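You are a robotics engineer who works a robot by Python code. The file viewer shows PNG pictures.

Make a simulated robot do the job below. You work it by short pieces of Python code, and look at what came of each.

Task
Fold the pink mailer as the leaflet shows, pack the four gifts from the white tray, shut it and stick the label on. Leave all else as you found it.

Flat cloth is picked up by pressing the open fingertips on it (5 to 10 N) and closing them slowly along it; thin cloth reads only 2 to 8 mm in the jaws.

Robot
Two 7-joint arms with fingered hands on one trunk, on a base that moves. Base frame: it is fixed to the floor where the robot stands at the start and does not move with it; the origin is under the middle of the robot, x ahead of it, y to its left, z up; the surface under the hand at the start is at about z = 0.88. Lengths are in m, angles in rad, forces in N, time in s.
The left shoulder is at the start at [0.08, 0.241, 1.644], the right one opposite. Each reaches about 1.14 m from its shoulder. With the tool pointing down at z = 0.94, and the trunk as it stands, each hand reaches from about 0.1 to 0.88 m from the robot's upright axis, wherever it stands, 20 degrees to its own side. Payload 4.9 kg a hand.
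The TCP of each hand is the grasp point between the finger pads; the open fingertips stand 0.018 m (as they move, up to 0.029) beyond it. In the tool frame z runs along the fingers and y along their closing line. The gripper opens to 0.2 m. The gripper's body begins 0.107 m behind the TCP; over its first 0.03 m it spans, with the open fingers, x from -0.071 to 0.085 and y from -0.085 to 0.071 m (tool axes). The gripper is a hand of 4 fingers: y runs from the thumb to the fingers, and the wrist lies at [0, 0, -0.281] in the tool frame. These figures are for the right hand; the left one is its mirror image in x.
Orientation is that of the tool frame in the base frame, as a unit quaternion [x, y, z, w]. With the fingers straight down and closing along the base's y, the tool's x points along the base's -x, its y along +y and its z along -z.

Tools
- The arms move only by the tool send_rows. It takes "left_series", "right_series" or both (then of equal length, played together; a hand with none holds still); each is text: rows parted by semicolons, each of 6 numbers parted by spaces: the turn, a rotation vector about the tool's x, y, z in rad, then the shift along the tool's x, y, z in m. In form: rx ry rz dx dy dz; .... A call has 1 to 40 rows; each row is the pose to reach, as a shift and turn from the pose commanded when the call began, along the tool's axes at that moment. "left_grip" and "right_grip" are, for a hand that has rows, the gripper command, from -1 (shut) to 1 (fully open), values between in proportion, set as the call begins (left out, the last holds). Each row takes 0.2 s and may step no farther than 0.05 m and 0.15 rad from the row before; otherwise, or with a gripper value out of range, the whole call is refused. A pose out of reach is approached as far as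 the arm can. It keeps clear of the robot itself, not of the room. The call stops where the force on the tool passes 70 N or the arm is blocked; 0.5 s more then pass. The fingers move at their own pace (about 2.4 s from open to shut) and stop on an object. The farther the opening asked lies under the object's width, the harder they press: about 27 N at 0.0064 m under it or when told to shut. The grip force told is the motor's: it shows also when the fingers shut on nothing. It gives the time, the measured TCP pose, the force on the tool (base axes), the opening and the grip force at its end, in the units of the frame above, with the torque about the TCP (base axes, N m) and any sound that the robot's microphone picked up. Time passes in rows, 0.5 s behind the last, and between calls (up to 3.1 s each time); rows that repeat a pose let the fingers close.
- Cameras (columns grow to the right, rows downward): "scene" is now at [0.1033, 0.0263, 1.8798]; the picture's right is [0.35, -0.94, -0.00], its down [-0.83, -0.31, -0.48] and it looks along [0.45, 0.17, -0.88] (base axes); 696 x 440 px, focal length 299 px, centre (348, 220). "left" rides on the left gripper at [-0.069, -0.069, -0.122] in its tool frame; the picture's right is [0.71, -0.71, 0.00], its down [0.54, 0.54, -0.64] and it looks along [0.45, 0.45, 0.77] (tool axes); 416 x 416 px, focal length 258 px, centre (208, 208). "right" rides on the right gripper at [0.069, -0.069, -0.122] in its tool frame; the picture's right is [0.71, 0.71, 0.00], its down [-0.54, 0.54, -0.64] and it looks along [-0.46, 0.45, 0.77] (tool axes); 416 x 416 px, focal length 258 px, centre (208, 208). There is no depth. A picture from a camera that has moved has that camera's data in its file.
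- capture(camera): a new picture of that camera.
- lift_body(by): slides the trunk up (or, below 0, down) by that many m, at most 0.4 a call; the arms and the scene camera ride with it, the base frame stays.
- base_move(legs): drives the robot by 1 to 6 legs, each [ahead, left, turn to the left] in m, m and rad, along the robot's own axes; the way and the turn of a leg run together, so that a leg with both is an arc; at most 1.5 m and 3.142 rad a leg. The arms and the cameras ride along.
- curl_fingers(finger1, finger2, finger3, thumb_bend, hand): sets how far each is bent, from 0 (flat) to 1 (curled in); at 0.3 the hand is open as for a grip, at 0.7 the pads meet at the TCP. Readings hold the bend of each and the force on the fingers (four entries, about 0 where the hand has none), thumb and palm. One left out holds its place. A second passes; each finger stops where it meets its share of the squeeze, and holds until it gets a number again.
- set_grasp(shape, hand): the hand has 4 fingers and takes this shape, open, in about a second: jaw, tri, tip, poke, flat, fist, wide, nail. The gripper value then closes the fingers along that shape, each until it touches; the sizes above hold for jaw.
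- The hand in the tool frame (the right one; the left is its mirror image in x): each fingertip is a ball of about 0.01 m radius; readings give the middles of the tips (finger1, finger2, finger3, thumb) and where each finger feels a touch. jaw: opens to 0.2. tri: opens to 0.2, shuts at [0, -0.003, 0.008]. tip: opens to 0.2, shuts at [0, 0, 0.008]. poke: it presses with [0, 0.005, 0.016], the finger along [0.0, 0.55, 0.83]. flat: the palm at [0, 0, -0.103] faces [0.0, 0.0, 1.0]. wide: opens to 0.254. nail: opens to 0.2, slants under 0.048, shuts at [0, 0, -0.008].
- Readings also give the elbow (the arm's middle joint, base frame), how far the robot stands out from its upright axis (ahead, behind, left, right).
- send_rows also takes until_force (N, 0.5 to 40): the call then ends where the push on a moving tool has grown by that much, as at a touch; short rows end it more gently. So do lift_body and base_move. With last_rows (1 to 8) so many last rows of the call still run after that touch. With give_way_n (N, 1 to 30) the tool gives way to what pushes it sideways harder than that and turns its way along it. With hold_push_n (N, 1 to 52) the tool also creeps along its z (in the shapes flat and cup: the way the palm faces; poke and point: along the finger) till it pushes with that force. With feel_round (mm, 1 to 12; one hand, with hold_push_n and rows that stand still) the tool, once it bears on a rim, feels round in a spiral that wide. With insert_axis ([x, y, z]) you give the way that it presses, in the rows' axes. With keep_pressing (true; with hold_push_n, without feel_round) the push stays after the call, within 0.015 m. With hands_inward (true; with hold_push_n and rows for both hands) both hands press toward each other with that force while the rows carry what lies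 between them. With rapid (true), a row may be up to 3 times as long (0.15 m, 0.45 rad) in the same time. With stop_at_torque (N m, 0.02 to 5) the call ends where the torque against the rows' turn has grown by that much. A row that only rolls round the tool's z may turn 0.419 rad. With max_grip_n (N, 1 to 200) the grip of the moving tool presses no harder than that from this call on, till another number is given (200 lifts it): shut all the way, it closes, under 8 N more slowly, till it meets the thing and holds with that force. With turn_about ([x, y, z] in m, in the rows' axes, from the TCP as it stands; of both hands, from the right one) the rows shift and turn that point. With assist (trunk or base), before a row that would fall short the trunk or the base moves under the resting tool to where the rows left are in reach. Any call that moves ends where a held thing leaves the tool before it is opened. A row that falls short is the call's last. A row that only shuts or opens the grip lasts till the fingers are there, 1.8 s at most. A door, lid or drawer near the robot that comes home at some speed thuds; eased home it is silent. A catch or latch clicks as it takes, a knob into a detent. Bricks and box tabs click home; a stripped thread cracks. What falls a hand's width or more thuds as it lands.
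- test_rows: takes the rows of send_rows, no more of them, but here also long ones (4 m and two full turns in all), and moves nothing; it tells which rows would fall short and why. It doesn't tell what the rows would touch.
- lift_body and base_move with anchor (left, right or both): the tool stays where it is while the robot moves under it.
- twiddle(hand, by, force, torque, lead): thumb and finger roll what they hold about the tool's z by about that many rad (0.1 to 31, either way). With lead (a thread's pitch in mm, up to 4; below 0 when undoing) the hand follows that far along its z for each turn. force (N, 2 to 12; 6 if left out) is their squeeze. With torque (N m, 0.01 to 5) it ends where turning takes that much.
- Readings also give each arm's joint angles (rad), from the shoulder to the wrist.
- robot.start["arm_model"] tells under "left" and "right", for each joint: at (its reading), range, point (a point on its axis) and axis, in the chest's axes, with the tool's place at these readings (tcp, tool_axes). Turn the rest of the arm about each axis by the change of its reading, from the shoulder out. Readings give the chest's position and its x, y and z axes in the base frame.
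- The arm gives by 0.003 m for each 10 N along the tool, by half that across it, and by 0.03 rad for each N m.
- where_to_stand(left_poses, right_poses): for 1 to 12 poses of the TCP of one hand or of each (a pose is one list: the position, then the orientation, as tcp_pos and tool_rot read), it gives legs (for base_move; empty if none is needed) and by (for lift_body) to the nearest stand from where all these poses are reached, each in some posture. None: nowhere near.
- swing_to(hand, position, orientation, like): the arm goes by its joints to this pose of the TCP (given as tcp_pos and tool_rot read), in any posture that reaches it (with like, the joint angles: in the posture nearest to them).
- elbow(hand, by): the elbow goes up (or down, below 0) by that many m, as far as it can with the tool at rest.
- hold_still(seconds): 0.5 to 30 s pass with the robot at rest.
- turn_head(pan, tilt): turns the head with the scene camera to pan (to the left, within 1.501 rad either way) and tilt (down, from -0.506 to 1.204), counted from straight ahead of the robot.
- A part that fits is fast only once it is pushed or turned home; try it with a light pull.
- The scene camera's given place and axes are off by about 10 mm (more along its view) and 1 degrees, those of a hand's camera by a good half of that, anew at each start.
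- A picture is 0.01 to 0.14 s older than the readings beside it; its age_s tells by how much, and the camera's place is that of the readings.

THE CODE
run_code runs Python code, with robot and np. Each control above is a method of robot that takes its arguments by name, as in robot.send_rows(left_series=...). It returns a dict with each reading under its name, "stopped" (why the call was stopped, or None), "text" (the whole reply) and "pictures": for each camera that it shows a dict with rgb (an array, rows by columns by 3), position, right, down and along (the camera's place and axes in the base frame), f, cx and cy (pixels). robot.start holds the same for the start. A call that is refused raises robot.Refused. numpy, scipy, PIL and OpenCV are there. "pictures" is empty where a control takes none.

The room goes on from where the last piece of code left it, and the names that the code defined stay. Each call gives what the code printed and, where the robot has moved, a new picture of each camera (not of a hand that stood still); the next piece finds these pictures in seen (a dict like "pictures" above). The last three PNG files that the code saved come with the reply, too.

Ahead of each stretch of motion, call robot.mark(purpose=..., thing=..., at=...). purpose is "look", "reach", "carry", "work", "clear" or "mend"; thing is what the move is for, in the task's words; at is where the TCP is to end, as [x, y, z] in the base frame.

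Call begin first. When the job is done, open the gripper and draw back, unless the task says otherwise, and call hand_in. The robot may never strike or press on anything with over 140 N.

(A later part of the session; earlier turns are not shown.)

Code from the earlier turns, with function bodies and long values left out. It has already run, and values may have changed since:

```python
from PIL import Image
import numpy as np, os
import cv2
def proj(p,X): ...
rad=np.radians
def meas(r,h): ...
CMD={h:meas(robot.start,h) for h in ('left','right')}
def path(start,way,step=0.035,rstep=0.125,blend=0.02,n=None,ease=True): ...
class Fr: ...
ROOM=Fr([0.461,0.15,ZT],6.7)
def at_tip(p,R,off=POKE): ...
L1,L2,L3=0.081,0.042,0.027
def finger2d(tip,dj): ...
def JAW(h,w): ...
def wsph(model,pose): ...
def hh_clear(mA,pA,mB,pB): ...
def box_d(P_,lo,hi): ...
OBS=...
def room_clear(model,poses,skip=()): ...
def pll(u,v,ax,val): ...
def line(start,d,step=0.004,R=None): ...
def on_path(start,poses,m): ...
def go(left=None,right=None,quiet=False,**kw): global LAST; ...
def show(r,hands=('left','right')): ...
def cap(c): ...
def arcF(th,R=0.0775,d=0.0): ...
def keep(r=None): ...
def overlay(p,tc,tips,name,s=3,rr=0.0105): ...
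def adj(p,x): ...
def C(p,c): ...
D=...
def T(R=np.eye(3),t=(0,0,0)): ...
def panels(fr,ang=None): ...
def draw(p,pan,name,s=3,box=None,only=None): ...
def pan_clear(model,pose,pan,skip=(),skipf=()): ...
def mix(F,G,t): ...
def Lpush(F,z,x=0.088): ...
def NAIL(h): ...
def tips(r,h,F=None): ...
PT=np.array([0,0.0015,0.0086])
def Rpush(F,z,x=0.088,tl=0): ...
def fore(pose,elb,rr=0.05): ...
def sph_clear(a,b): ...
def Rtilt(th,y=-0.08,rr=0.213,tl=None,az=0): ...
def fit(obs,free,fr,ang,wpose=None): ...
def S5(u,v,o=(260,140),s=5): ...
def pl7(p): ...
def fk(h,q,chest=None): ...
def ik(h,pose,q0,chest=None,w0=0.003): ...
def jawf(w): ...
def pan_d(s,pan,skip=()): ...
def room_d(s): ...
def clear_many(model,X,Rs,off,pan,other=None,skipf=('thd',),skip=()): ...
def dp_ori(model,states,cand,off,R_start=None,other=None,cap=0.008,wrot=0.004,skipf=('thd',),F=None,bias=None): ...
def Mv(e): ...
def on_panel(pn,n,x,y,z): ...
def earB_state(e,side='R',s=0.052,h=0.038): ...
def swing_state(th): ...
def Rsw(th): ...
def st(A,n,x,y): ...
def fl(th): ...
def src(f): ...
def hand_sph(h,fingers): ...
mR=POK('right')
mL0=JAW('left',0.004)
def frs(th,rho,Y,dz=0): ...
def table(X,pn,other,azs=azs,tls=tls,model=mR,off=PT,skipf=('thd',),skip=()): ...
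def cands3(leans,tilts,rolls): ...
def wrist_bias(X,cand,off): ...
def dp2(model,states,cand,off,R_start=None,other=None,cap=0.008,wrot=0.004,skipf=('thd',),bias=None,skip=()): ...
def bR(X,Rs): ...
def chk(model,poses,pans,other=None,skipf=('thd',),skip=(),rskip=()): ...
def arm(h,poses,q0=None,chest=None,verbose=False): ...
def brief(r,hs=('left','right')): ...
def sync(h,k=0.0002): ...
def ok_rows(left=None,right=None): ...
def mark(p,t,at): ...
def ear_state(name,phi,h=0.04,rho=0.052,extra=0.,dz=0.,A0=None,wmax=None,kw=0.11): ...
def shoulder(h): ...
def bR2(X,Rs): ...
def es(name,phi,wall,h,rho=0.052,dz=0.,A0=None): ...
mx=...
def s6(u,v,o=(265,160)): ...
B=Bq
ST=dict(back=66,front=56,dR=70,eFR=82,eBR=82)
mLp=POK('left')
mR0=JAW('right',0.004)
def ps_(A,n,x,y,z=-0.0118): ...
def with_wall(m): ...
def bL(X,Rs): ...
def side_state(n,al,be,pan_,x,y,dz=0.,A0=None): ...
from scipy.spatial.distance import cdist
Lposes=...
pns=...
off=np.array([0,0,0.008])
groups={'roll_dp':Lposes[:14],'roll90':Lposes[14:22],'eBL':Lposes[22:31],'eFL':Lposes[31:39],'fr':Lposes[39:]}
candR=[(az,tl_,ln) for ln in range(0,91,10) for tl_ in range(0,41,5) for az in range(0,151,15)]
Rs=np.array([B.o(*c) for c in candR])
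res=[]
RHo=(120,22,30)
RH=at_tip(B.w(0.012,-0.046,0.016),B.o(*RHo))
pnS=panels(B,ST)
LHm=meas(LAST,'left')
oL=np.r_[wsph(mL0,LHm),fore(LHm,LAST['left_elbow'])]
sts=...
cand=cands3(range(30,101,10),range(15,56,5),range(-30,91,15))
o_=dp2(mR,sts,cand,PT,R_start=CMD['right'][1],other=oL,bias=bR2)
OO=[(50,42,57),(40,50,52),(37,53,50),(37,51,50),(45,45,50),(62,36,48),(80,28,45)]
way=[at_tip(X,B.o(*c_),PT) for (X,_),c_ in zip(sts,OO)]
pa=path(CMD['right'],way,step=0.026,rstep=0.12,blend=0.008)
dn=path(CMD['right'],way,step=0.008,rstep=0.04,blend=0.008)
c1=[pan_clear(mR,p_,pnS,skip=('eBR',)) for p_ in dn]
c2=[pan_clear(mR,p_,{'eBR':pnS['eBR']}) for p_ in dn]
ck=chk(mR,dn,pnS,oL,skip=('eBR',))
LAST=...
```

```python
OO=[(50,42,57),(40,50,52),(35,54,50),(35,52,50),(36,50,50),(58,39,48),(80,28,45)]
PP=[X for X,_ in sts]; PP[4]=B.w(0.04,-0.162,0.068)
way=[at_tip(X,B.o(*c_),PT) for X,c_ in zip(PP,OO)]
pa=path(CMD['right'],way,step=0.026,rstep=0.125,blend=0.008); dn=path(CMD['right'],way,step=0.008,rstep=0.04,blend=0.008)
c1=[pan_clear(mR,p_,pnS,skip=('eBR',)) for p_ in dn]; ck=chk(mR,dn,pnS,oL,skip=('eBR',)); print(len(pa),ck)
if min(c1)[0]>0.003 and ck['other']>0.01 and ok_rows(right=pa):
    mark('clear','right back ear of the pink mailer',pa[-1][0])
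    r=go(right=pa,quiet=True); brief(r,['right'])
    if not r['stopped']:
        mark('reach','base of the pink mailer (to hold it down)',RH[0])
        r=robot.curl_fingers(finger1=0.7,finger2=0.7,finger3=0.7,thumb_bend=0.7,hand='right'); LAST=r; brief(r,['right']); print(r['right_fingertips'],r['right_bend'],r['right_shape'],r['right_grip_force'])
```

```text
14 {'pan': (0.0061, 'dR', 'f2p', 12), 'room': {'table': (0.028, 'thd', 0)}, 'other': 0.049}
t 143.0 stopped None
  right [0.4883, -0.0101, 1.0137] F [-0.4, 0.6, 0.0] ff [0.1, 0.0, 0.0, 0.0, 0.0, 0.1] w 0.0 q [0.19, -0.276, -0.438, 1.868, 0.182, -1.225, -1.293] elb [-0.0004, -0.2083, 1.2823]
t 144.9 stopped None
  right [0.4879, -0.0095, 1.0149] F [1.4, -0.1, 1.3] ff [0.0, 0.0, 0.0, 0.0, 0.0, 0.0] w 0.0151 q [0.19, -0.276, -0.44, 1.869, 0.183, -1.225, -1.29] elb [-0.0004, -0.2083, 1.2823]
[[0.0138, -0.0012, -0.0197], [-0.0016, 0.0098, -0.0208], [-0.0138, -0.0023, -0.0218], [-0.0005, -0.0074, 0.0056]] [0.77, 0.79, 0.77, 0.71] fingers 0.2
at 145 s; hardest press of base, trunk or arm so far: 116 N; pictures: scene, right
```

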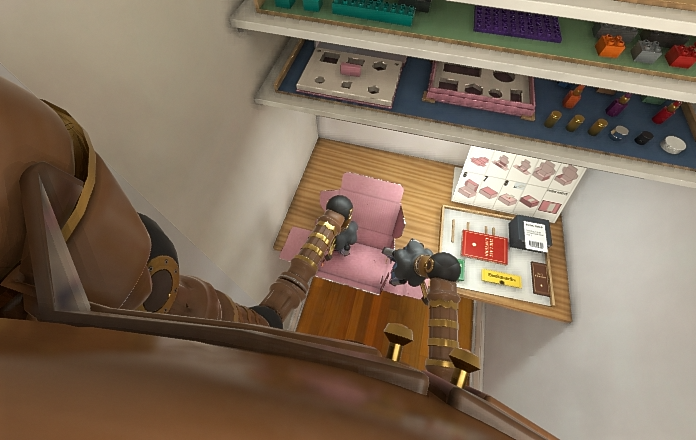

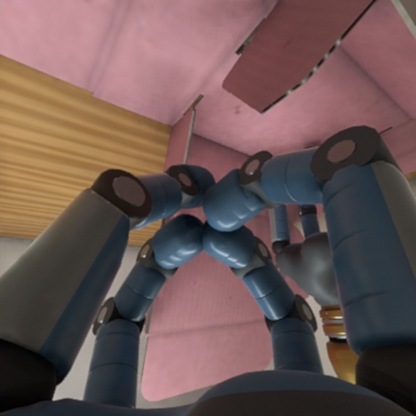

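```python
now={c:cap(c) for c in ['scene','left','right']}; sc=now['scene']; cr=C(now['right'],'right'); cs=C(sc,'scene'); sync('right',0)
def fing(t,s): t=np.array(t); return finger2d(t,t+L3*np.array([np.sin(rad(s)),-np.cos(rad(s))]))
def show_hand(model,pose,c,name,s=3):
    im=np.ascontiguousarray(np.array(Image.fromarray(c['rgb']).resize((416*s,416*s),Image.LANCZOS))); S_=wsph(model,pose)
    for (x,y,z,r_),n_ in zip(S_,model[1]):
        P_=np.array([x,y,z]); d_=(P_-c['position'])@c['along']
        if d_>0.03 and n_[0] in 'ft': u,v=proj(c,P_)*s; cv2.circle(im,(int(u),int(v)),3,(0,255,0),-1)
    Image.fromarray(im).save(name)
fc=fing([0.0132,-0.021],80); ft=fing([0.0074,0.0056],55); print(np.round(fc,3),np.round(ft,3))
mRc=hand_sph('right',[fc,fc,fc,ft]); PC=np.array([-0.0005,-0.0074,0.0056])
show_hand(mRc,meas(LAST,'right'),cr,'a.png')
draw(cs,panels(B,ST),'b.png',s=6,box=(265,160,445,325)); draw(cr,panels(B,ST),'c.png',s=3)
```

```text
[[ 0.055 -0.131]
 [ 0.073 -0.052]
 [ 0.04  -0.026]
 [ 0.013 -0.021]] [[ 0.055 -0.131]
 [ 0.039 -0.052]
 [ 0.03  -0.01 ]
 [ 0.007  0.006]]
at 145 s; hardest press of base, trunk or arm so far: 116 N; pictures: a.png, b.png, c.png
```

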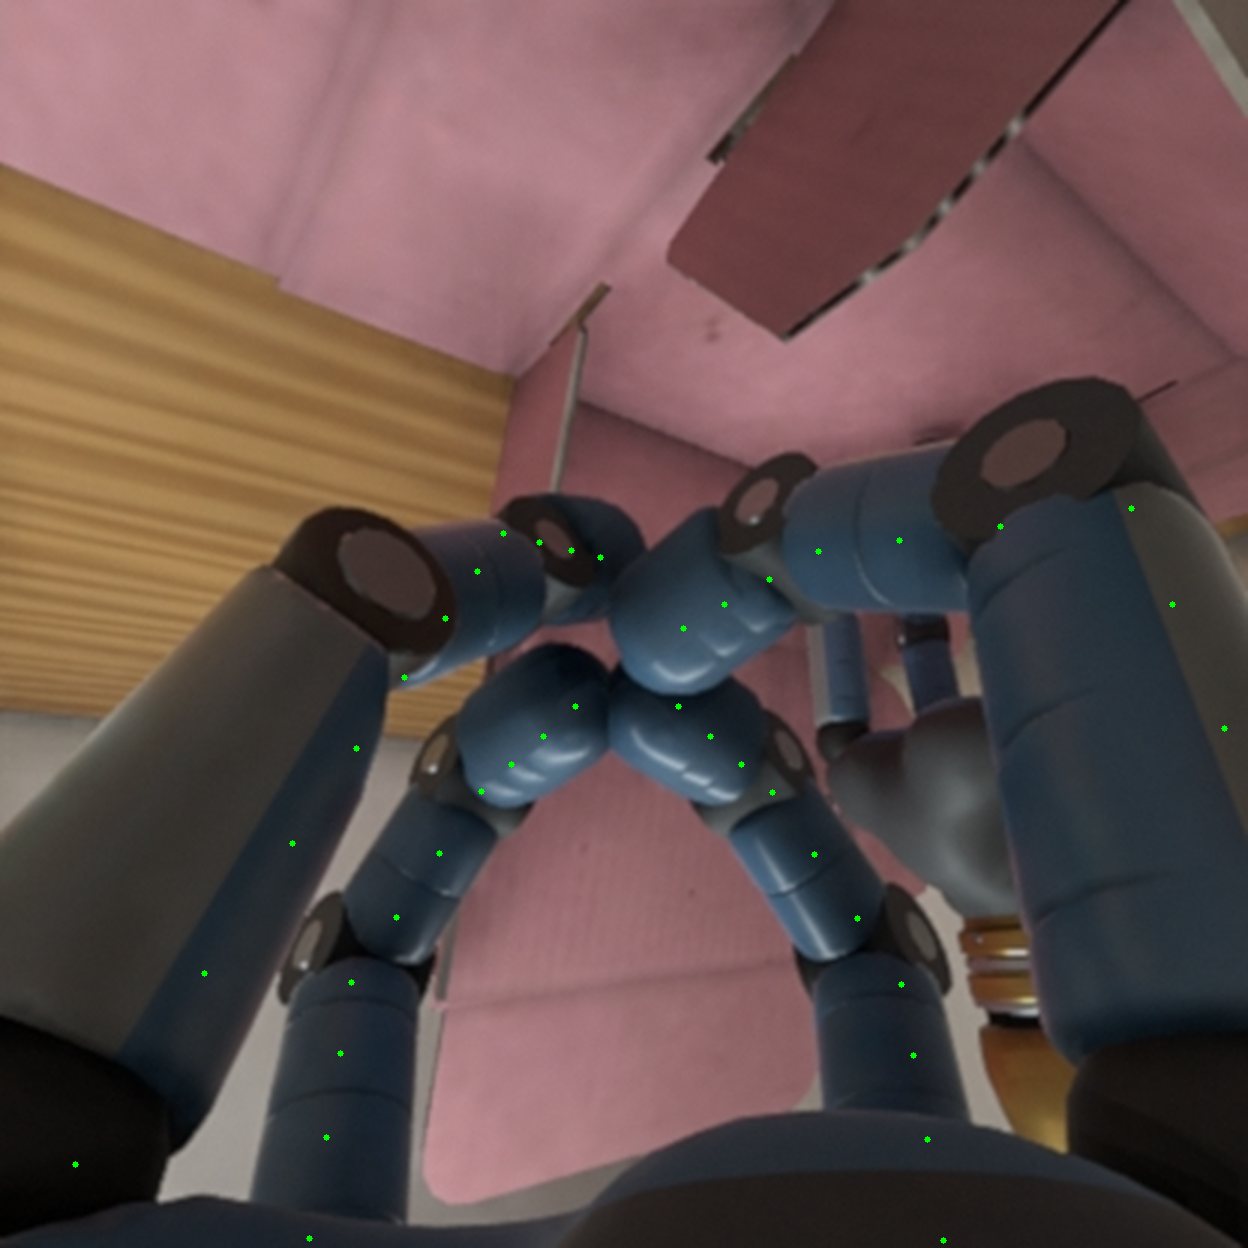

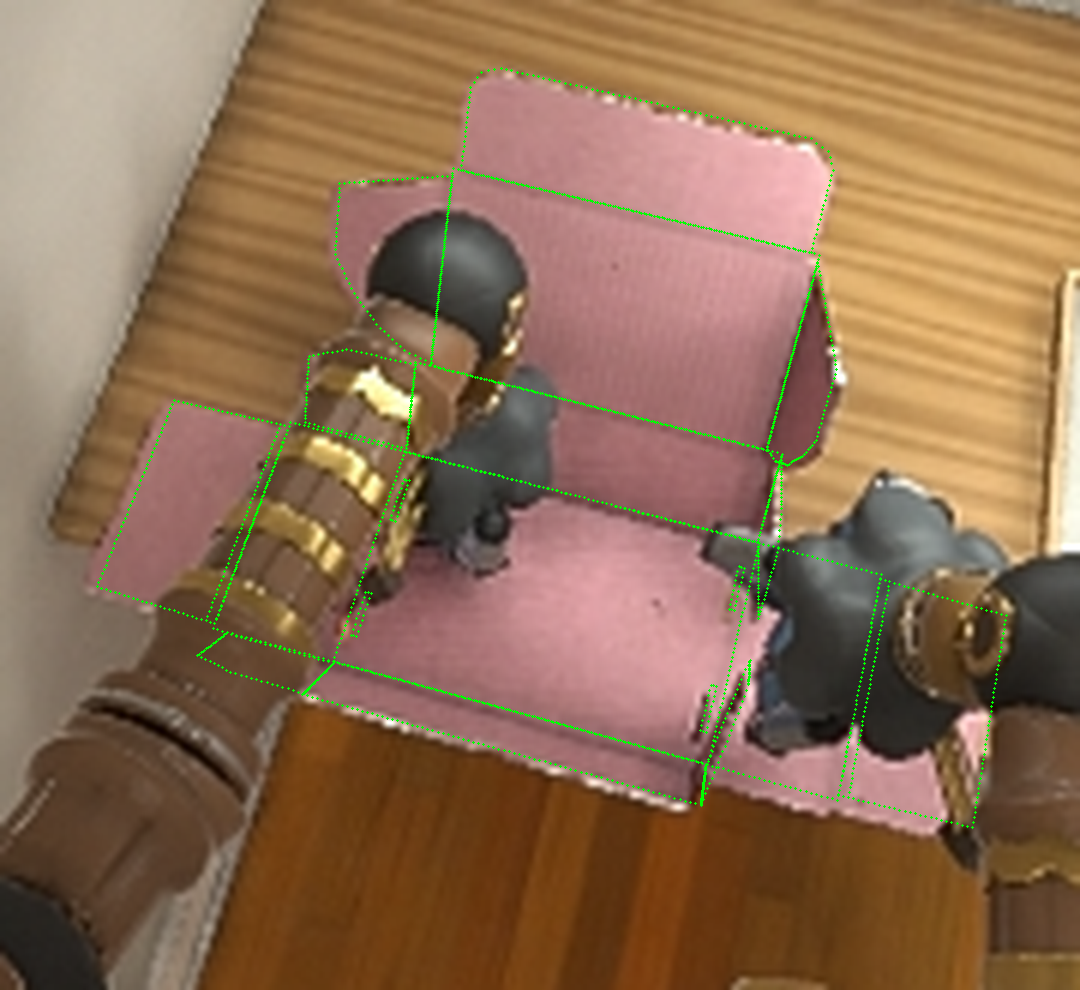

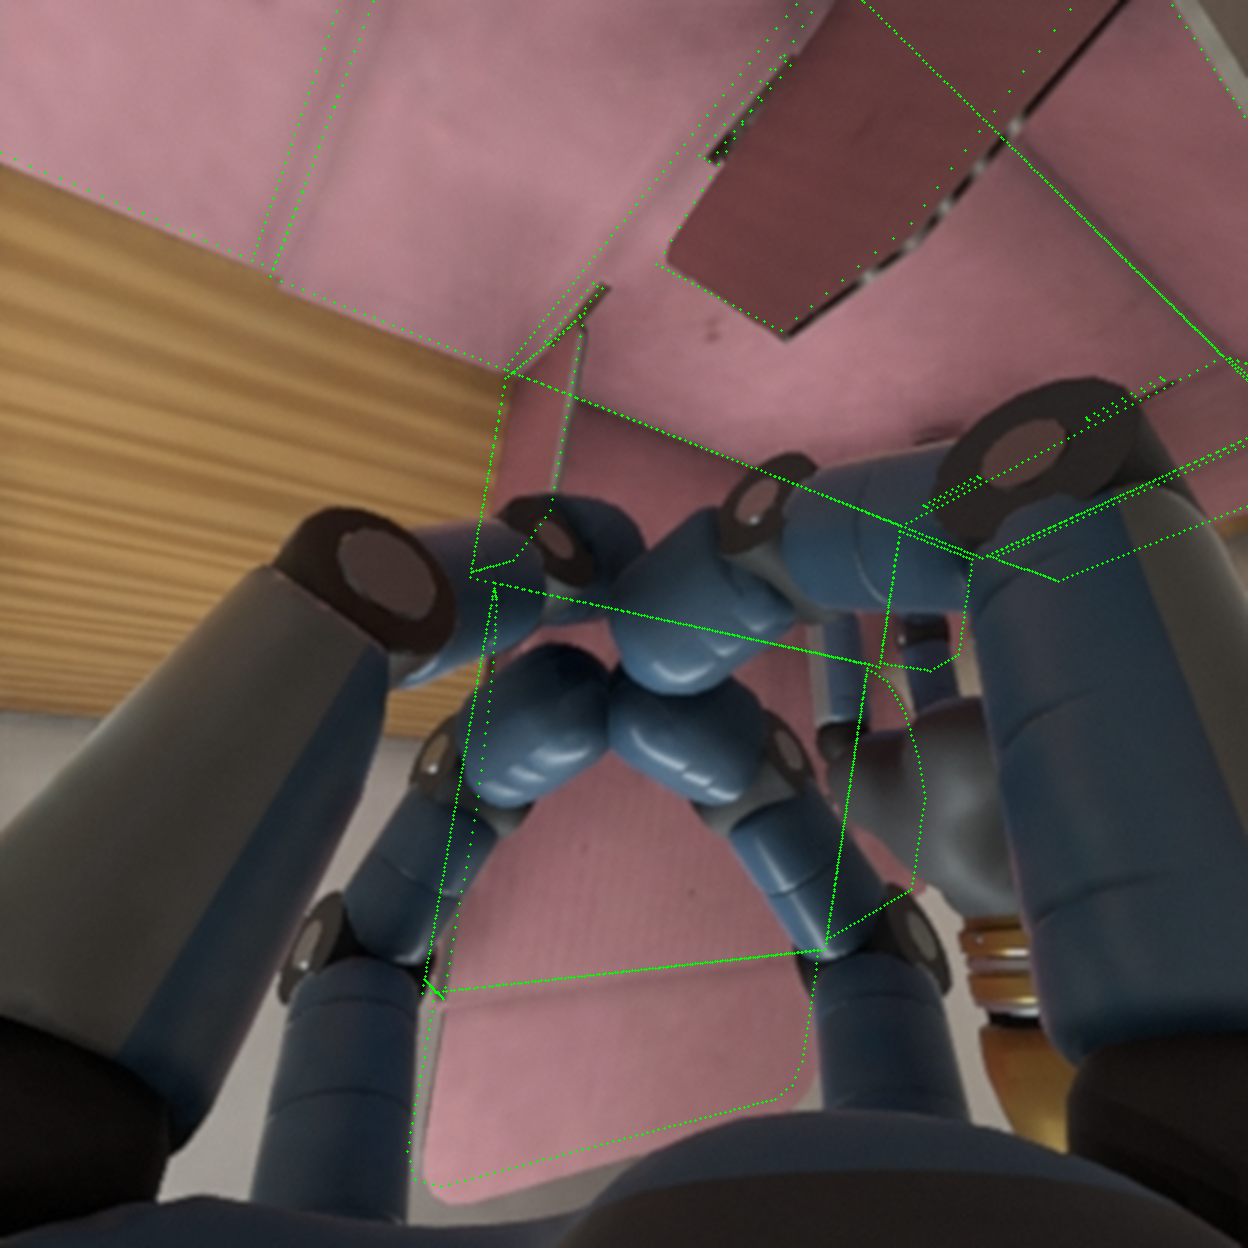

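```python
def on_pan(c,u,v,pn,n,z=0.):
    M=pn[n][1]; d=c['right']*(u-c['cx'])/c['f']+c['down']*(v-c['cy'])/c['f']+c['along']; o=M[:3,3]+M[:3,2]*z
    t=((o-c['position'])@M[:3,2])/(d@M[:3,2]); return ((c['position']+t*d-M[:3,3])@M[:3,:3])[:2]
pn=panels(B,ST)
for nm_,uv in [('slot0',(795,57)),('slot1',(712,161)),('slot2',(605,287)),('slot3',(552,343)),('corner',(517,376)),('side end',(279,278)),('inner start',(277,289)),('Lslot',(1175,382)),('Lslot',(940,436))]:
    print(nm_,on_pan(cr,uv[0]/3,uv[1]/3,pn,'base',0.001).round(4))
for e_ in (80,82,84,86):
    pn=panels(B,dict(ST,eFR=e_)); print(e_,[on_pan(cr,u/3,v/3,pn,'eFR').round(4).tolist() for u,v in [(668,260),(786,338),(917,243),(1015,127),(1128,0),(835,0)]])
c2=C(mx['right'],'right')
for e_ in (80,82,84,86):
    pn=panels(B,dict(ST,eFR=e_)); print(e_,[on_pan(c2,u/3,v/3,pn,'eFR').round(4).tolist() for u,v in [(470,312),(862,478),(1230,50),(488,0)]])
```

```text
slot0 [-0.0584 -0.1121]
slot1 [-0.0271 -0.1111]
slot2 [ 0.0243 -0.1112]
slot3 [ 0.0544 -0.1128]
corner [ 0.0753 -0.1151]
side end [ 0.0736 -0.198 ]
inner start [ 0.0783 -0.1974]
Lslot [-0.0585  0.1178]
Lslot [0.015  0.0624]
80 [[-0.011, -0.0694], [-0.0656, -0.0721], [-0.0792, -0.0494], [-0.0812, -0.0288], [-0.0842, -0.0088], [-0.0098, -0.0073]]
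82 [[-0.0066, -0.0689], [-0.0624, -0.0717], [-0.0772, -0.0487], [-0.0801, -0.0282], [-0.0839, -0.0086], [-0.0093, -0.0071]]
84 [[-0.0022, -0.0686], [-0.0592, -0.0714], [-0.0753, -0.0481], [-0.0791, -0.0277], [-0.0836, -0.0084], [-0.0089, -0.0069]]
86 [[0.0021, -0.0683], [-0.0561, -0.0712], [-0.0735, -0.0476], [-0.078, -0.0272], [-0.0833, -0.0082], [-0.0085, -0.0068]]
80 [[-0.0076, -0.0715], [-0.062, -0.0737], [-0.0713, -0.0573], [-0.0044, -0.045]]
82 [[-0.001, -0.0718], [-0.0598, -0.0742], [-0.0702, -0.0566], [-0.0002, -0.0438]]
84 [[0.0057, -0.0722], [-0.0576, -0.0748], [-0.0691, -0.056], [0.0038, -0.0428]]
86 [[0.0125, -0.0727], [-0.0553, -0.0756], [-0.0681, -0.0555], [0.0077, -0.0419]]
at 145 s; hardest press of base, trunk or arm so far: 116 N; pictures: none, as the robot has not moved
```

```python
candR=[(az,tl_,ln) for ln in range(0,91,10) for tl_ in range(0,36,5) for az in range(45,151,15)]; Rs=np.array([B.o(*c) for c in candR])
res=[]
for Xh in (0.0,0.01,0.02):
    for Yh in (-0.02,-0.03,-0.04,-0.05):
        X=B.w(Xh,Yh,0.0118); c=np.min([clear_many(mRc,X,Rs,PC,pn_,None,('thd',),()) for pn_ in pns],0)
        for k in np.argsort(-c)[:8]:
            s=wsph(mRc,at_tip(X,Rs[k],PC)); out={}
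            for g in ('roll90','eBL','eFL','fr'):
                E=np.vstack([wsph(mLp,p_) for p_ in groups[g]]); out[g]=float(round((cdist(s[:,:3],E[:,:3])-E[:,3]-s[:,3:4]).min(),3))
            res.append((min(c[k]+0.012,*out.values()),Xh,Yh,candR[k],float(round(c[k],3)),out))
res.sort(key=lambda x:-x[0])
for x in res[:10]: print(x[1:])
```

```text
(0.02, -0.05, (135, 20, 10), 0.002, {'roll90': 0.034, 'eBL': 0.006, 'eFL': 0.038, 'fr': 0.034})
(0.01, -0.04, (135, 10, 60), 0.007, {'roll90': 0.038, 'eBL': 0.003, 'eFL': 0.039, 'fr': 0.044})
(0.02, -0.03, (135, 20, 50), 0.006, {'roll90': 0.036, 'eBL': 0.003, 'eFL': 0.038, 'fr': 0.046})
(0.02, -0.04, (135, 15, 40), 0.006, {'roll90': 0.041, 'eBL': 0.003, 'eFL': 0.042, 'fr': 0.044})
(0.02, -0.05, (135, 15, 10), 0.003, {'roll90': 0.036, 'eBL': 0.003, 'eFL': 0.042, 'fr': 0.034})
(0.01, -0.05, (135, 10, 10), 0.004, {'roll90': 0.034, 'eBL': 0.002, 'eFL': 0.039, 'fr': 0.032})
(0.02, -0.05, (135, 20, 0), 0.003, {'roll90': 0.026, 'eBL': 0.002, 'eFL': 0.03, 'fr': 0.025})
(0.01, -0.04, (135, 10, 50), 0.008, {'roll90': 0.038, 'eBL': 0.001, 'eFL': 0.037, 'fr': 0.04})
(0.0, -0.04, (45, 10, 50), 0.008, {'roll90': 0.037, 'eBL': 0.0, 'eFL': 0.037, 'fr': 0.04})
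(0.01, -0.02, (135, 20, 70), 0.005, {'roll90': 0.029, 'eBL': 0.0, 'eFL': 0.029, 'fr': 0.042})
at 145 s; hardest press of base, trunk or arm so far: 116 N; pictures: none, as the robot has not moved
```

```python
RHo=(132,16,42); RHX=(0.016,-0.042); RH=at_tip(B.w(*RHX,0.0118),B.o(*RHo),PC)
print([pan_clear(mRc,RH,p_,skipf=('thd',)) for p_ in pns]); oR=np.r_[wsph(mRc,RH),fore(RH,[0.06,-0.2,1.28])]
with_wall(0.008)
SBL=[(0,66,0.045,0.095,0.035),(0,66,0.04,0.094,0),(0,66,0.04,0.062,-0.005),(25,68,0.04,0.061,0),(50,69,0.038,0.058,0),(75,69,0.036,0.055,0),(100,68,0.032,0.054,0),(122,65,0.028,0.053,0),(143,60,0.026,0.052,0),(144,56,0.025,0.052,0)]
sBL=[es('eBL',*x) for x in SBL]
candL=[(az,tl_,ln) for ln in range(-90,31,10) for tl_ in range(10,46,5) for az in range(-140,-49,10)]
oBL=dp2(mLp,sBL,candL,PT,other=oR,bias=bL); print(oBL); with_wall(0)
ps=[at_tip(X,B.o(*c_[0]),PT) for (X,_),c_ in zip(sBL,oBL)]
print([pan_clear(mLp,p_,s_[1],skipf=('thd',)) for p_,s_ in zip(ps,sBL)],room_clear(mLp,ps))
```

```text
[(0.0135, 'base', 'thm'), (0.0049, 'dR', 'kn'), (0.0049, 'dR', 'kn'), (0.0065, 'eFR', 'f1p')]
[((-90, 20, 10), 0.0188), ((-100, 20, 10), 0.0045), ((-100, 15, -50), 0.0014), ((-90, 15, -50), 0.0042), ((-80, 20, -40), 0.0086), ((-70, 25, -40), 0.0111), ((-70, 25, -40), 0.0085), ((-70, 25, -40), 0.0093), ((-70, 30, -40), 0.0111), ((-70, 30, -40), 0.0115)]
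[(0.0194, 'dL', 'f3p'), (0.0045, 'eBL', 'f2m'), (0.0014, 'eBL', 'thm'), (0.0042, 'eBL', 'thm'), (0.0086, 'eBL', 'thm'), (0.0111, 'eBL', 'f2d'), (0.0085, 'eBL', 'f2d'), (0.0093, 'eBL', 'f2d'), (0.0124, 'eBL', 'f3m'), (0.0149, 'eBL', 'f3m')] {'wall': (0.018, 'cam', 1), 'table': (0.021, 'thd', 2)}
at 145 s; hardest press of base, trunk or arm so far: 116 N; pictures: none, as the robot has not moved
```

```python
Rover=at_tip(B.w(0.005,-0.06,0.115),B.o(112,20,43),PC); Rnear=at_tip(B.w(*RHX,0.016),B.o(*RHo),PC)
pr=path(CMD['right'],[Rover,at_tip(B.w(*RHX,0.05),B.o(*RHo),PC),Rnear],step=0.03,blend=0.02)+line(Rnear,np.array([0,0,-0.020]),step=0.007)
Lw=(B.w(0.012,0.192,0.075),B.o(-85,14,10))
pl_=path(CMD['left'],[(B.w(0.024,0.085,0.05),B.o(-50,3,10)),Lw],step=0.025,blend=0.02)
n=max(len(pr),len(pl_)); PL=pl_+[pl_[-1]]*(n-len(pl_)); PR=pr+[pr[-1]]*(n-len(pr))
hh=min(hh_clear(mL0,a_,mRc,b_) if not isinstance(hh_clear(mL0,a_,mRc,b_),tuple) else hh_clear(mL0,a_,mRc,b_)[0] for a_,b_ in zip(PL,PR))
cR=chk(mRc,pr[:-3],pnS); cL=chk(mL0,pl_[1:],pnS,skipf=(),skip=('base',)); cP=chk(mLp,[Lw],pnS,oR,skipf=()); aL=arm('left',pl_); aR=arm('right',pr)
print(len(pl_),len(pr),hh,cR,cL,cP,aL,aR,sep='\n')
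if hh>0.01 and cR['pan'][0]>0.003 and cL['pan'][0]>-0.003 and aL['margin'][0]>0.2 and aL['err']<0.002 and ok_rows(pl_,pr):
    mark('reach','base of the pink mailer (to hold it down)',RH[0])
    r=go(left=pl_,right=pr,quiet=True); brief(r); print(tips(r,'right',B).round(4))
    if not r['stopped']:
        mark('reach','left back ear of the pink mailer',ps[2][0])
        r=robot.set_grasp(shape='poke',hand='left'); LAST=r; brief(r); print(r['left_fingertips'],r['right_fingertips'])
```

```text
8
13
0.068
{'pan': (0.0167, 'eFR', 'f1p', 9), 'room': {'table': (0.006, 'thd', 9)}}
{'pan': (0.0316, 'sL', 'thd', 0), 'room': {'table': (0.024, 'f1d', 0)}}
{'pan': (0.0404, 'dL', 'f3p', 0), 'room': {}, 'other': 0.085}
{'margin': (0.55, 6, 1), 'err': np.float64(0.0), 'wall': np.float64(0.082), 'furn': np.float64(0.175), 'q': array([ 0.26, -0.23, -0.04,  1.77, -0.02, -1.3 , -1.62])}
{'margin': (0.7, 6, 4), 'err': np.float64(0.0), 'wall': np.float64(0.352), 'furn': np.float64(0.205), 'q': array([-0.05,  0.09, -0.67,  1.28,  0.09, -1.07, -1.68])}
t 146.0 stopped stopped in row 3 (left hand): the held thing left the tool; the commanded pose is now the measured one
  left [0.5096, 0.2162, 0.914] F [0.5, 0.6, 0.3] ff [0.0, 0.0, 0.0, 0.0, 0.0, 0.0] w 0.0071 q [0.234, -0.066, -0.276, 1.541, -0.028, -1.447, -0.744] elb [0.0923, 0.2302, 1.2774]
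  right [0.4898, 0.011, 1.0121] F [-0.2, 0.3, 0.3] ff [0.0, 0.0, 0.0, 0.0, 0.1, 0.0] w 0.0069 q [0.145, -0.237, -0.466, 1.845, 0.147, -1.246, -1.326] elb [0.0148, -0.2126, 1.2836]
[[-0.0227 -0.1258  0.1314]
 [-0.0118 -0.1181  0.1382]
 [-0.0025 -0.1276  0.1378]
 [-0.0072 -0.1332  0.1174]]
at 146 s; hardest press of base, trunk or arm so far: 116 N; pictures: scene, right, left
```

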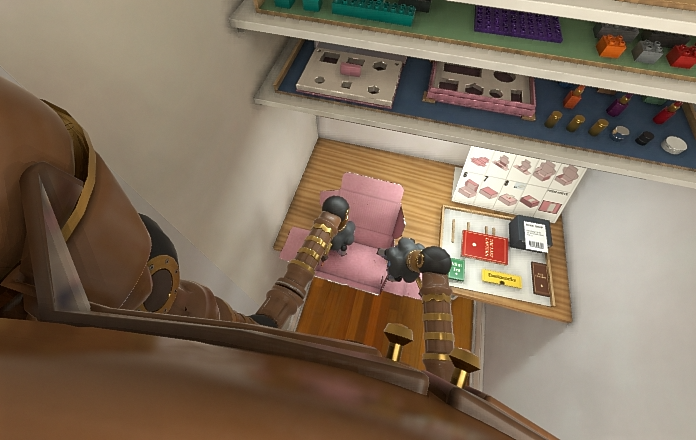

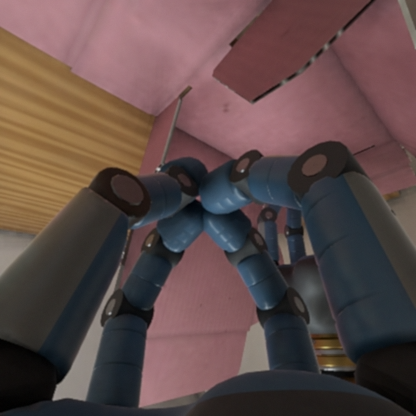

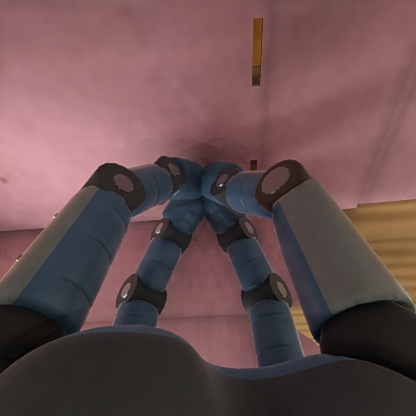

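```python
print(LAST['right_fingertips'],LAST['right_bend'],LAST['right_grip_force'])
sync('left',0); sync('right',0)
PC=np.array(LAST['right_fingertips'][3])
Rover=at_tip(B.w(0.005,-0.06,0.11),B.o(112,20,43),PC); Rnear=at_tip(B.w(*RHX,0.016),B.o(*RHo),PC)
pr=path(CMD['right'],[Rover,at_tip(B.w(*RHX,0.05),B.o(*RHo),PC),Rnear],step=0.03,blend=0.02)+line(Rnear,np.array([0,0,-0.018]),step=0.006)
pl_=path(CMD['left'],[(B.w(0.024,0.10,0.055),B.o(-55,4,10)),Lw],step=0.025,blend=0.02)
aL=arm('left',pl_); cR=chk(mRc,pr[:-3],pnS); print(aL,cR)
if cR['pan'][0]>0.003 and aL['margin'][0]>0.2 and aL['err']<0.002 and ok_rows(pl_,pr):
    mark('reach','base of the pink mailer (to hold it down)',RH[0])
    r=go(left=pl_,right=pr,quiet=True); brief(r); print(tips(r,'right',B).round(4))
    if not r['stopped']:
        mark('reach','left back ear of the pink mailer',ps[2][0])
        r=robot.set_grasp(shape='poke',hand='left'); LAST=r; brief(r); print(r['left_fingertips'],r['right_fingertips'])
```

```text
[[0.0112, -0.0019, -0.005], [-0.0004, 0.0076, -0.0053], [-0.0101, -0.0015, -0.0051], [-0.0002, -0.0135, 0.01]] [0.74, 0.75, 0.74, 0.7] 0.2
{'margin': (0.56, 6, 1), 'err': np.float64(0.0), 'wall': np.float64(0.082), 'furn': np.float64(0.172), 'q': array([ 0.26, -0.23, -0.04,  1.77, -0.02, -1.3 , -1.62])} {'pan': (0.0204, 'eFR', 'f1p', 8), 'room': {'table': (0.011, 'thd', 8)}}
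!! short right [0.002  0.0002 0.0142]
t 149.5 stopped None
  left [0.4876, 0.3282, 0.9566] F [0.6, -0.4, -0.3] ff [0.0, 0.0, 0.0, 0.0, 0.1, 0.0] w 0.0043 q [0.255, -0.232, -0.042, 1.78, -0.021, -1.304, -1.62] elb [0.018, 0.224, 1.2803]
  right [0.5, 0.1018, 0.9031] F [-6.0, -3.2, 36.6] ff [0.0, 27.6, 0.1, 0.0, 21.1, 0.0] w 0.0 q [-0.07, 0.059, -0.634, 1.361, 0.075, -1.124, -1.702] elb [0.1376, -0.2134, 1.2809]
[[ 0.001  -0.0374  0.0114]
 [ 0.0012 -0.0229  0.0136]
 [ 0.017  -0.025   0.017 ]
 [ 0.015  -0.0395  0.0139]]
t 151.1 stopped None
  left [0.4876, 0.3282, 0.957] F [0.5, -0.5, -0.4] ff [0.0, 0.1, 0.0, 0.0, 0.1, 0.0] w 0.0001 q [0.255, -0.232, -0.042, 1.78, -0.021, -1.306, -1.62] elb [0.018, 0.224, 1.2803]
  right [0.5, 0.1018, 0.9031] F [-4.4, -3.4, 35.5] ff [0.0, 27.0, 0.0, 0.1, 20.8, 0.0] w 0.0 q [-0.07, 0.059, -0.634, 1.361, 0.075, -1.124, -1.702] elb [0.1376, -0.2134, 1.2809]
[[-0.0327, -0.0005, -0.0374], [0.0001, 0.0327, -0.0358], [0.032, -0.0001, -0.0341], [-0.0003, 0.005, 0.006]] [[0.0093, 0.0012, 0.0081], [-0.0008, 0.0118, 0.0088], [-0.0116, -0.0003, 0.0084], [0.0, -0.0097, 0.0082]]
at 151 s; hardest press of base, trunk or arm so far: 116 N; pictures: scene, right, left
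```

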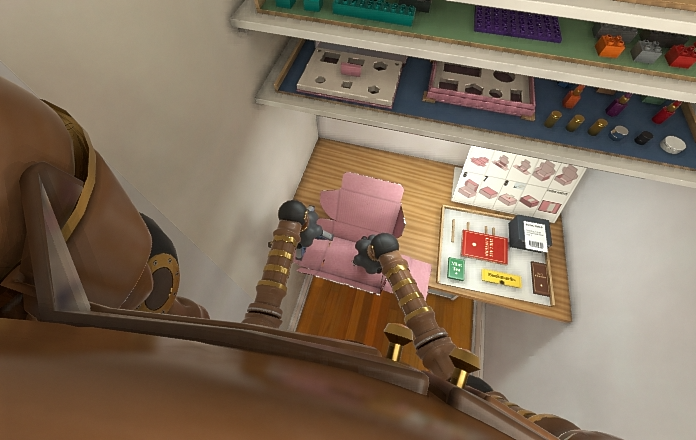

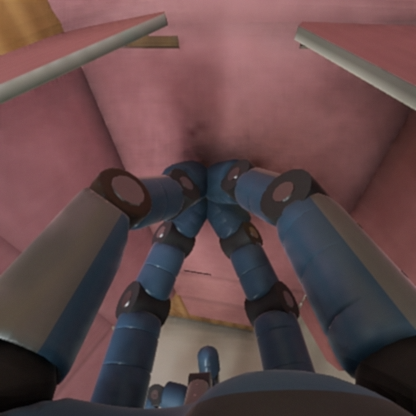

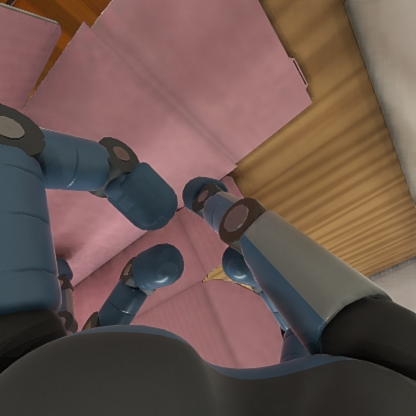

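```python
CMD['right']=pr[-1]; mR0=JAW('right',0.0)
RHm=meas(LAST,'right'); oR=np.r_[wsph(mR0,RHm),fore(RHm,LAST['right_elbow'])]
now={c:cap(c) for c in ['scene','left','right']}; sc=now['scene']; cl=C(now['left'],'left'); cr=C(now['right'],'right'); cs=C(sc,'scene')
draw(cl,pnS,'a.png',s=3); draw(cr,pnS,'b.png',s=3)
```

```text
at 151 s; hardest press of base, trunk or arm so far: 116 N; pictures: a.png, b.png
```

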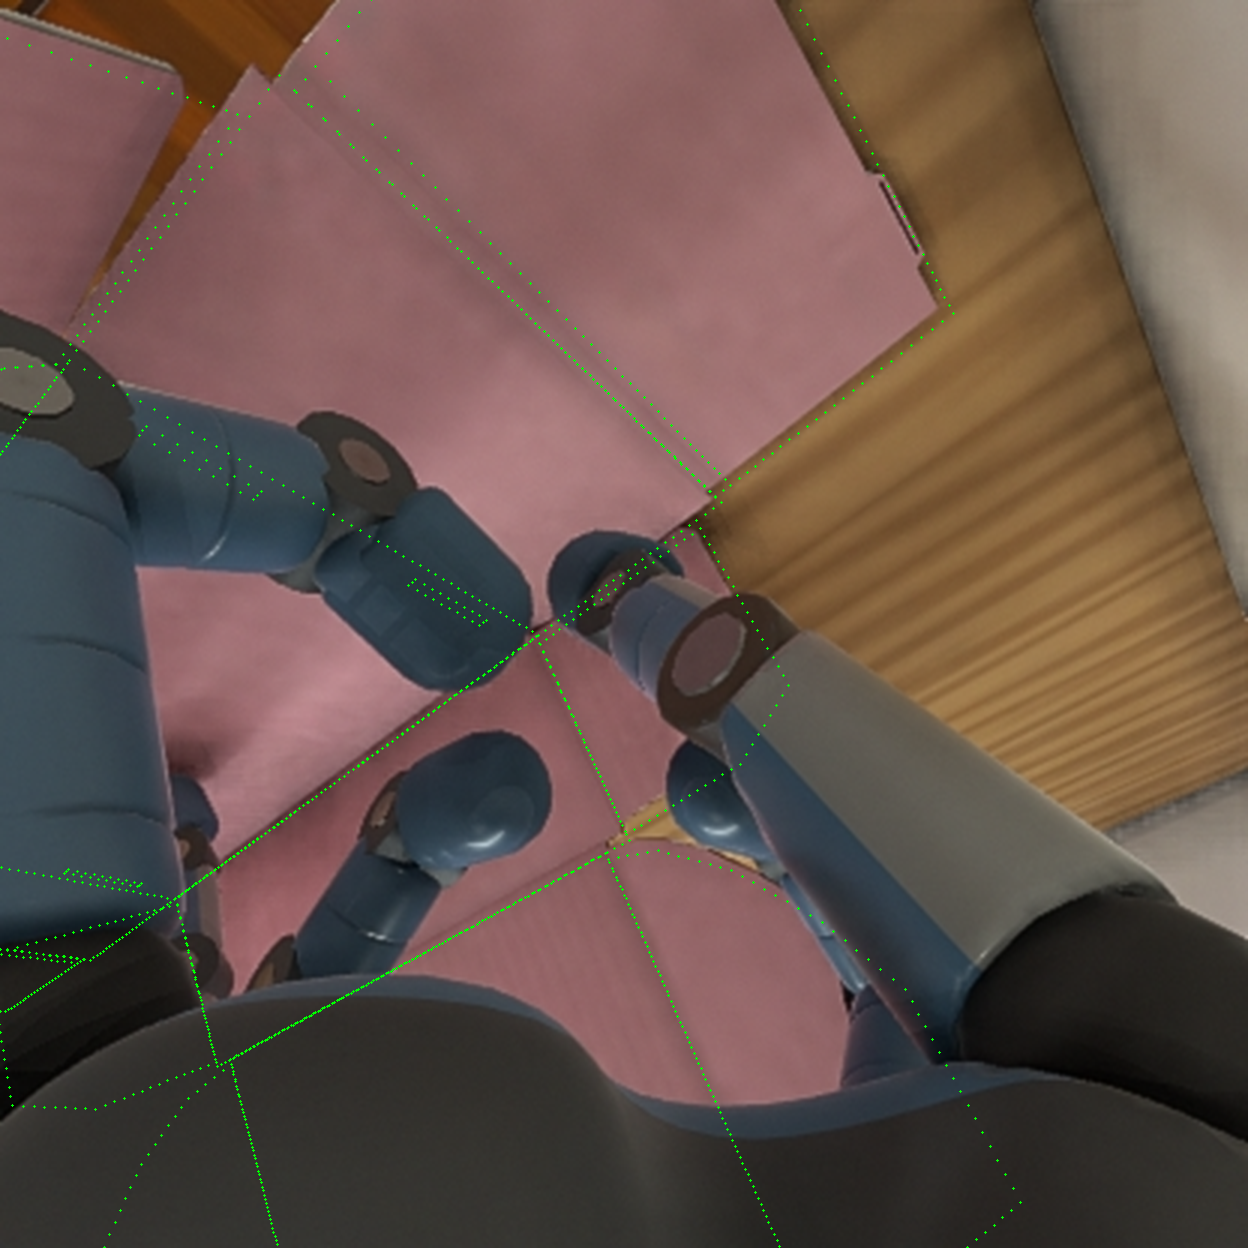

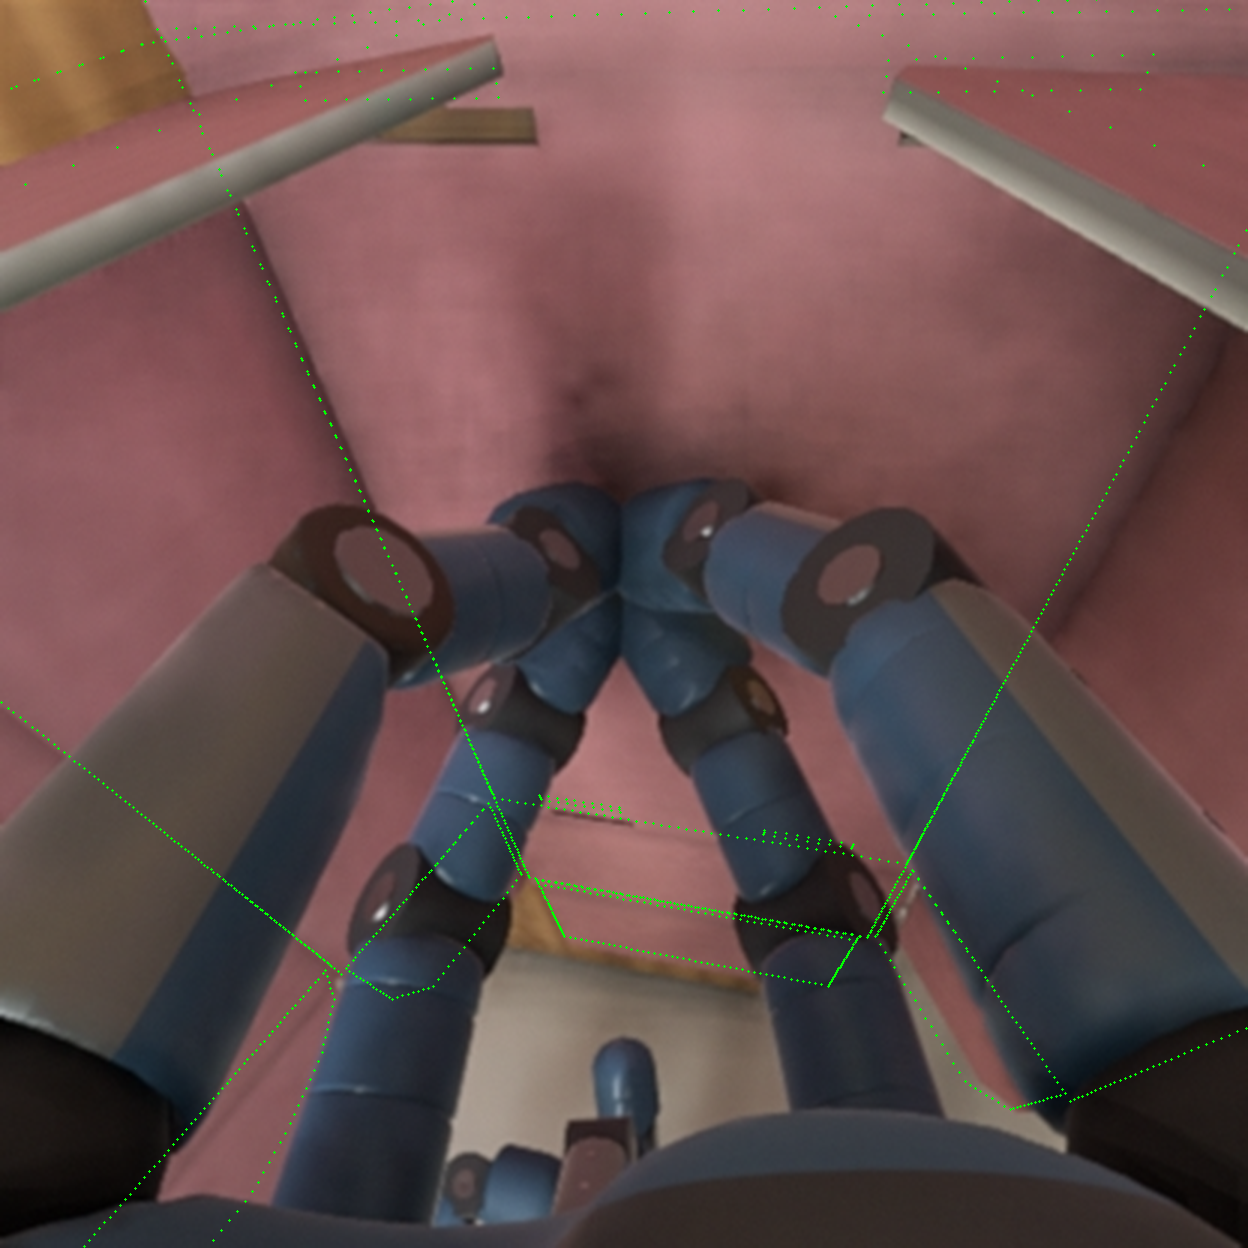

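```python
def flat(c,u,v,z=0.001):
    d=c['right']*(u-c['cx'])/c['f']+c['down']*(v-c['cy'])/c['f']+c['along']; t=(B.c[2]+z-c['position'][2])/d[2]; return B.b(c['position']+t*d)[:2].round(4)
for n_,uv in [('RB slot in',(535,126)),('RF slot in',(900,138)),('LB slot out',(555,813)),('LB slot in',(633,824)),('back crease',(243,202)),('back crease',(372,510)),('front crease',(1050,640)),('front crease',(1215,365)),('side crease',(700,67)),('side back edge',(160,30))]: print('R',n_,flat(cr,uv[0]/3,uv[1]/3))
for n_,uv in [('inner back tip',(941,308)),('outer front top',(252,65)),('outer back top',(713,497)),('base back corner',(540,627)),('inner front start',(272,88)),('inner front',(333,0)),('tab',(882,174)),('tab',(923,258)),('inner edge',(778,0)),('rim crease',(540,340)),('rim crease2',(560,325)),('outer front',(110,265))]: print('L',n_,flat(cl,uv[0]/3,uv[1]/3))
print('table/wall',[ROOM.b(B.w(*flat(cl,u/3,v/3,-0.001),0))[:2].round(3) for u,v in [(1030,0),(1130,290),(1247,630)]], 'edge',[ROOM.b(B.w(*flat(cl,u/3,v/3,-0.001),0))[:2].round(3) for u,v in [(800,0)]])
```

```text
R RB slot in [ 0.0209 -0.1078]
R RF slot in [-0.029  -0.1061]
R LB slot out [0.0515 0.1221]
R LB slot in [0.0214 0.1208]
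R back crease [ 0.0729 -0.097 ]
R back crease [ 0.0737 -0.029 ]
R front crease [-0.0794 -0.0082]
R front crease [-0.0803 -0.0754]
R side crease [-0.0025 -0.1144]
R side back edge [ 0.0743 -0.1202]
L inner back tip [0.0645 0.2789]
L outer front top [-0.0796  0.1983]
L outer back top [0.0707 0.1997]
L base back corner [0.0719 0.124 ]
L inner front start [-0.0754  0.1977]
L inner front [-0.0758  0.2167]
L tab [0.022  0.2807]
L tab [0.0479 0.2804]
L inner edge [-0.0217  0.2783]
L rim crease [-0.0043  0.198 ]
L rim crease2 [-0.0037  0.2042]
L outer front [-0.0795  0.1469]
table/wall [array([0.055, 0.3  ]), array([0.142, 0.3  ]), array([0.381, 0.3  ])] edge [array([0.021, 0.264])]
at 151 s; hardest press of base, trunk or arm so far: 116 N; pictures: none, as the robot has not moved
```

```python
B=Fr(B.w(-0.004,0.003,0),B.deg); D.update(b=0.1175,bw=0.1165,lw=0.1075,tw=0.103)
def with_wall(m): OBS['wall']=([-0.25,0.303-m,-1],[0.7,0.5,1.5])
with_wall(0); sync('left',0); pnS=panels(B,ST)
sBL=[es('eBL',*x) for x in SBL]
OB=[(-90,18,10),(-98,18,0),(-100,15,-42),(-91,16,-48),(-81,20,-42),(-72,24,-40),(-70,25,-40),(-70,26,-40),(-70,30,-40),(-70,30,-40)]
EBL=[at_tip(X,B.o(*c_),PT) for (X,_),c_ in zip(sBL,OB)]
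print([pan_clear(mLp,p_,s_[1],skipf=('thd',)) for p_,s_ in zip(EBL,sBL)])
pa=path(CMD['left'],EBL[:3],step=0.02,rstep=0.09,blend=0.005); pe=path(pa[-1],EBL[3:],step=0.018,rstep=0.1,blend=0.004)
print(len(pa),len(pe),[pan_clear(mLp,p_,pnS) for p_ in pa]); print(chk(mLp,pa+pe,pnS,oR,skip=('eBL','dL','back','lid'))); print(arm('left',pa+pe)); print(ok_rows(pa+pe))
```

```text
[(0.019, 'dL', 'f3p'), (0.0044, 'eBL', 'f2m'), (0.0003, 'dL', 'f3p'), (0.0043, 'eBL', 'thm'), (0.007, 'dL', 'f3p'), (0.0111, 'eBL', 'f2d'), (0.0085, 'eBL', 'f2d'), (0.0097, 'eBL', 'f2d'), (0.0124, 'eBL', 'f3m'), (0.0149, 'eBL', 'f3m')]
9 11 [(0.0309, 'dL', 'f3p'), (0.0215, 'dL', 'f3p'), (0.017, 'dL', 'f3p'), (0.0185, 'dL', 'f3p'), (0.0136, 'eBL', 'thd'), (0.0045, 'eBL', 'f2m'), (0.0041, 'eBL', 'f2m'), (0.0017, 'eBL', 'thd'), (0.0003, 'eBL', 'thd')]
{'pan': (0.0336, 'iL', 'f1m', 5), 'room': {'wall': (0.01, 'cam', 5), 'table': (0.021, 'thd', 8)}, 'other': 0.031}
{'margin': (0.66, 6, 11), 'err': np.float64(0.0), 'wall': np.float64(0.026), 'furn': np.float64(0.167), 'q': array([ 0.3 , -0.21, -0.08,  1.63,  0.42, -1.09, -1.5 ])}
True
at 151 s; hardest press of base, trunk or arm so far: 116 N; pictures: scene
```

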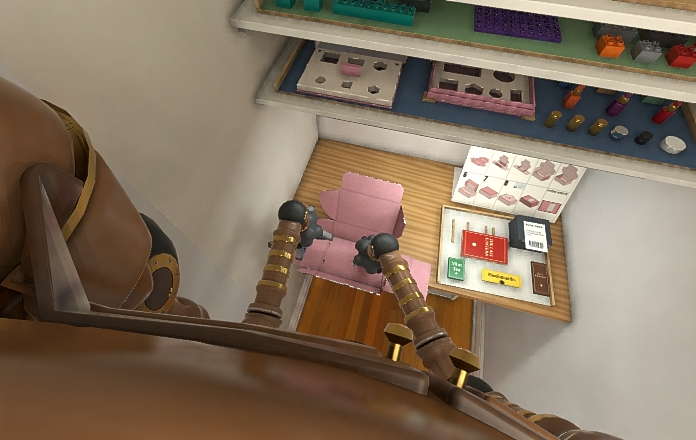

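```python
S2=list(SBL); S2[1]=(0,66,0.04,0.095,-0.004); S2[2]=(0,66,0.04,0.064,-0.008)
sBL=[es('eBL',*x) for x in S2]; OB[2]=(-100,16,-35)
EBL=[at_tip(X,B.o(*c_),PT) for (X,_),c_ in zip(sBL,OB)]
pa=path(CMD['left'],EBL[:3],step=0.018,rstep=0.09,blend=0.003); pe=path(pa[-1],EBL[3:],step=0.018,rstep=0.1,blend=0.004)
c1=[pan_clear(mLp,p_,pnS) for p_ in pa]; ck=chk(mLp,pa+pe,pnS,oR,skip=('eBL','dL','back','lid')); aL=arm('left',pa+pe); print(c1,ck,aL)
if min(c1)[0]>-0.002 and ck['room']['wall'][0]>0.007 and aL['margin'][0]>0.3 and ok_rows(pa+pe):
    mark('work','left back ear of the pink mailer',pe[-1][0])
    r=go(left=pa+pe,quiet=True); brief(r); mx=keep(r); print(tips(r,'left',B).round(4)[3],r.get('left_touch'))
    pn=sBL[-1][1]; draw(C(mx['scene'],'scene'),pn,'b.png',s=6,box=(265,160,445,325)); draw(C(mx['left'],'left'),pn,'a.png',s=3)
```

```text
[(0.0311, 'dL', 'f3p'), (0.022, 'dL', 'f3p'), (0.0172, 'dL', 'f3p'), (0.0185, 'dL', 'f3p'), (0.015, 'eBL', 'thd'), (0.006, 'eBL', 'f2m'), (0.0006, 'eBL', 'f2m'), (0.0007, 'eBL', 'f2m'), (0.0002, 'dL', 'f3p')] {'pan': (0.0324, 'iL', 'f1m', 6), 'room': {'wall': (0.011, 'cam', 5), 'table': (0.019, 'thd', 8)}, 'other': 0.031} {'margin': (0.66, 6, 11), 'err': np.float64(0.0), 'wall': np.float64(0.026), 'furn': np.float64(0.17), 'q': array([ 0.3 , -0.21, -0.08,  1.63,  0.42, -1.09, -1.5 ])}
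t 156.3 stopped None
  left [0.5335, 0.2264, 0.9309] F [-1.4, -0.5, 0.0] ff [0.1, 0.0, 0.0, 0.0, 1.0, 0.0] w 0.0001 q [0.262, -0.22, -0.051, 1.635, 0.419, -1.086, -1.492] elb [0.0267, 0.2233, 1.2759]
  right [0.502, 0.1024, 0.9038] F [-4.1, -2.2, 36.1] ff [0.0, 18.5, 0.1, 0.0, 26.9, 0.0] w 0.0 q [-0.072, 0.059, -0.634, 1.363, 0.066, -1.122, -1.693] elb [0.1376, -0.2134, 1.2809]
[0.0568 0.0817 0.0427] [None, None, None, [0.0061, -0.001, 0.0192]]
at 156 s; hardest press of base, trunk or arm so far: 116 N; pictures: scene, left, b.png, a.png
```

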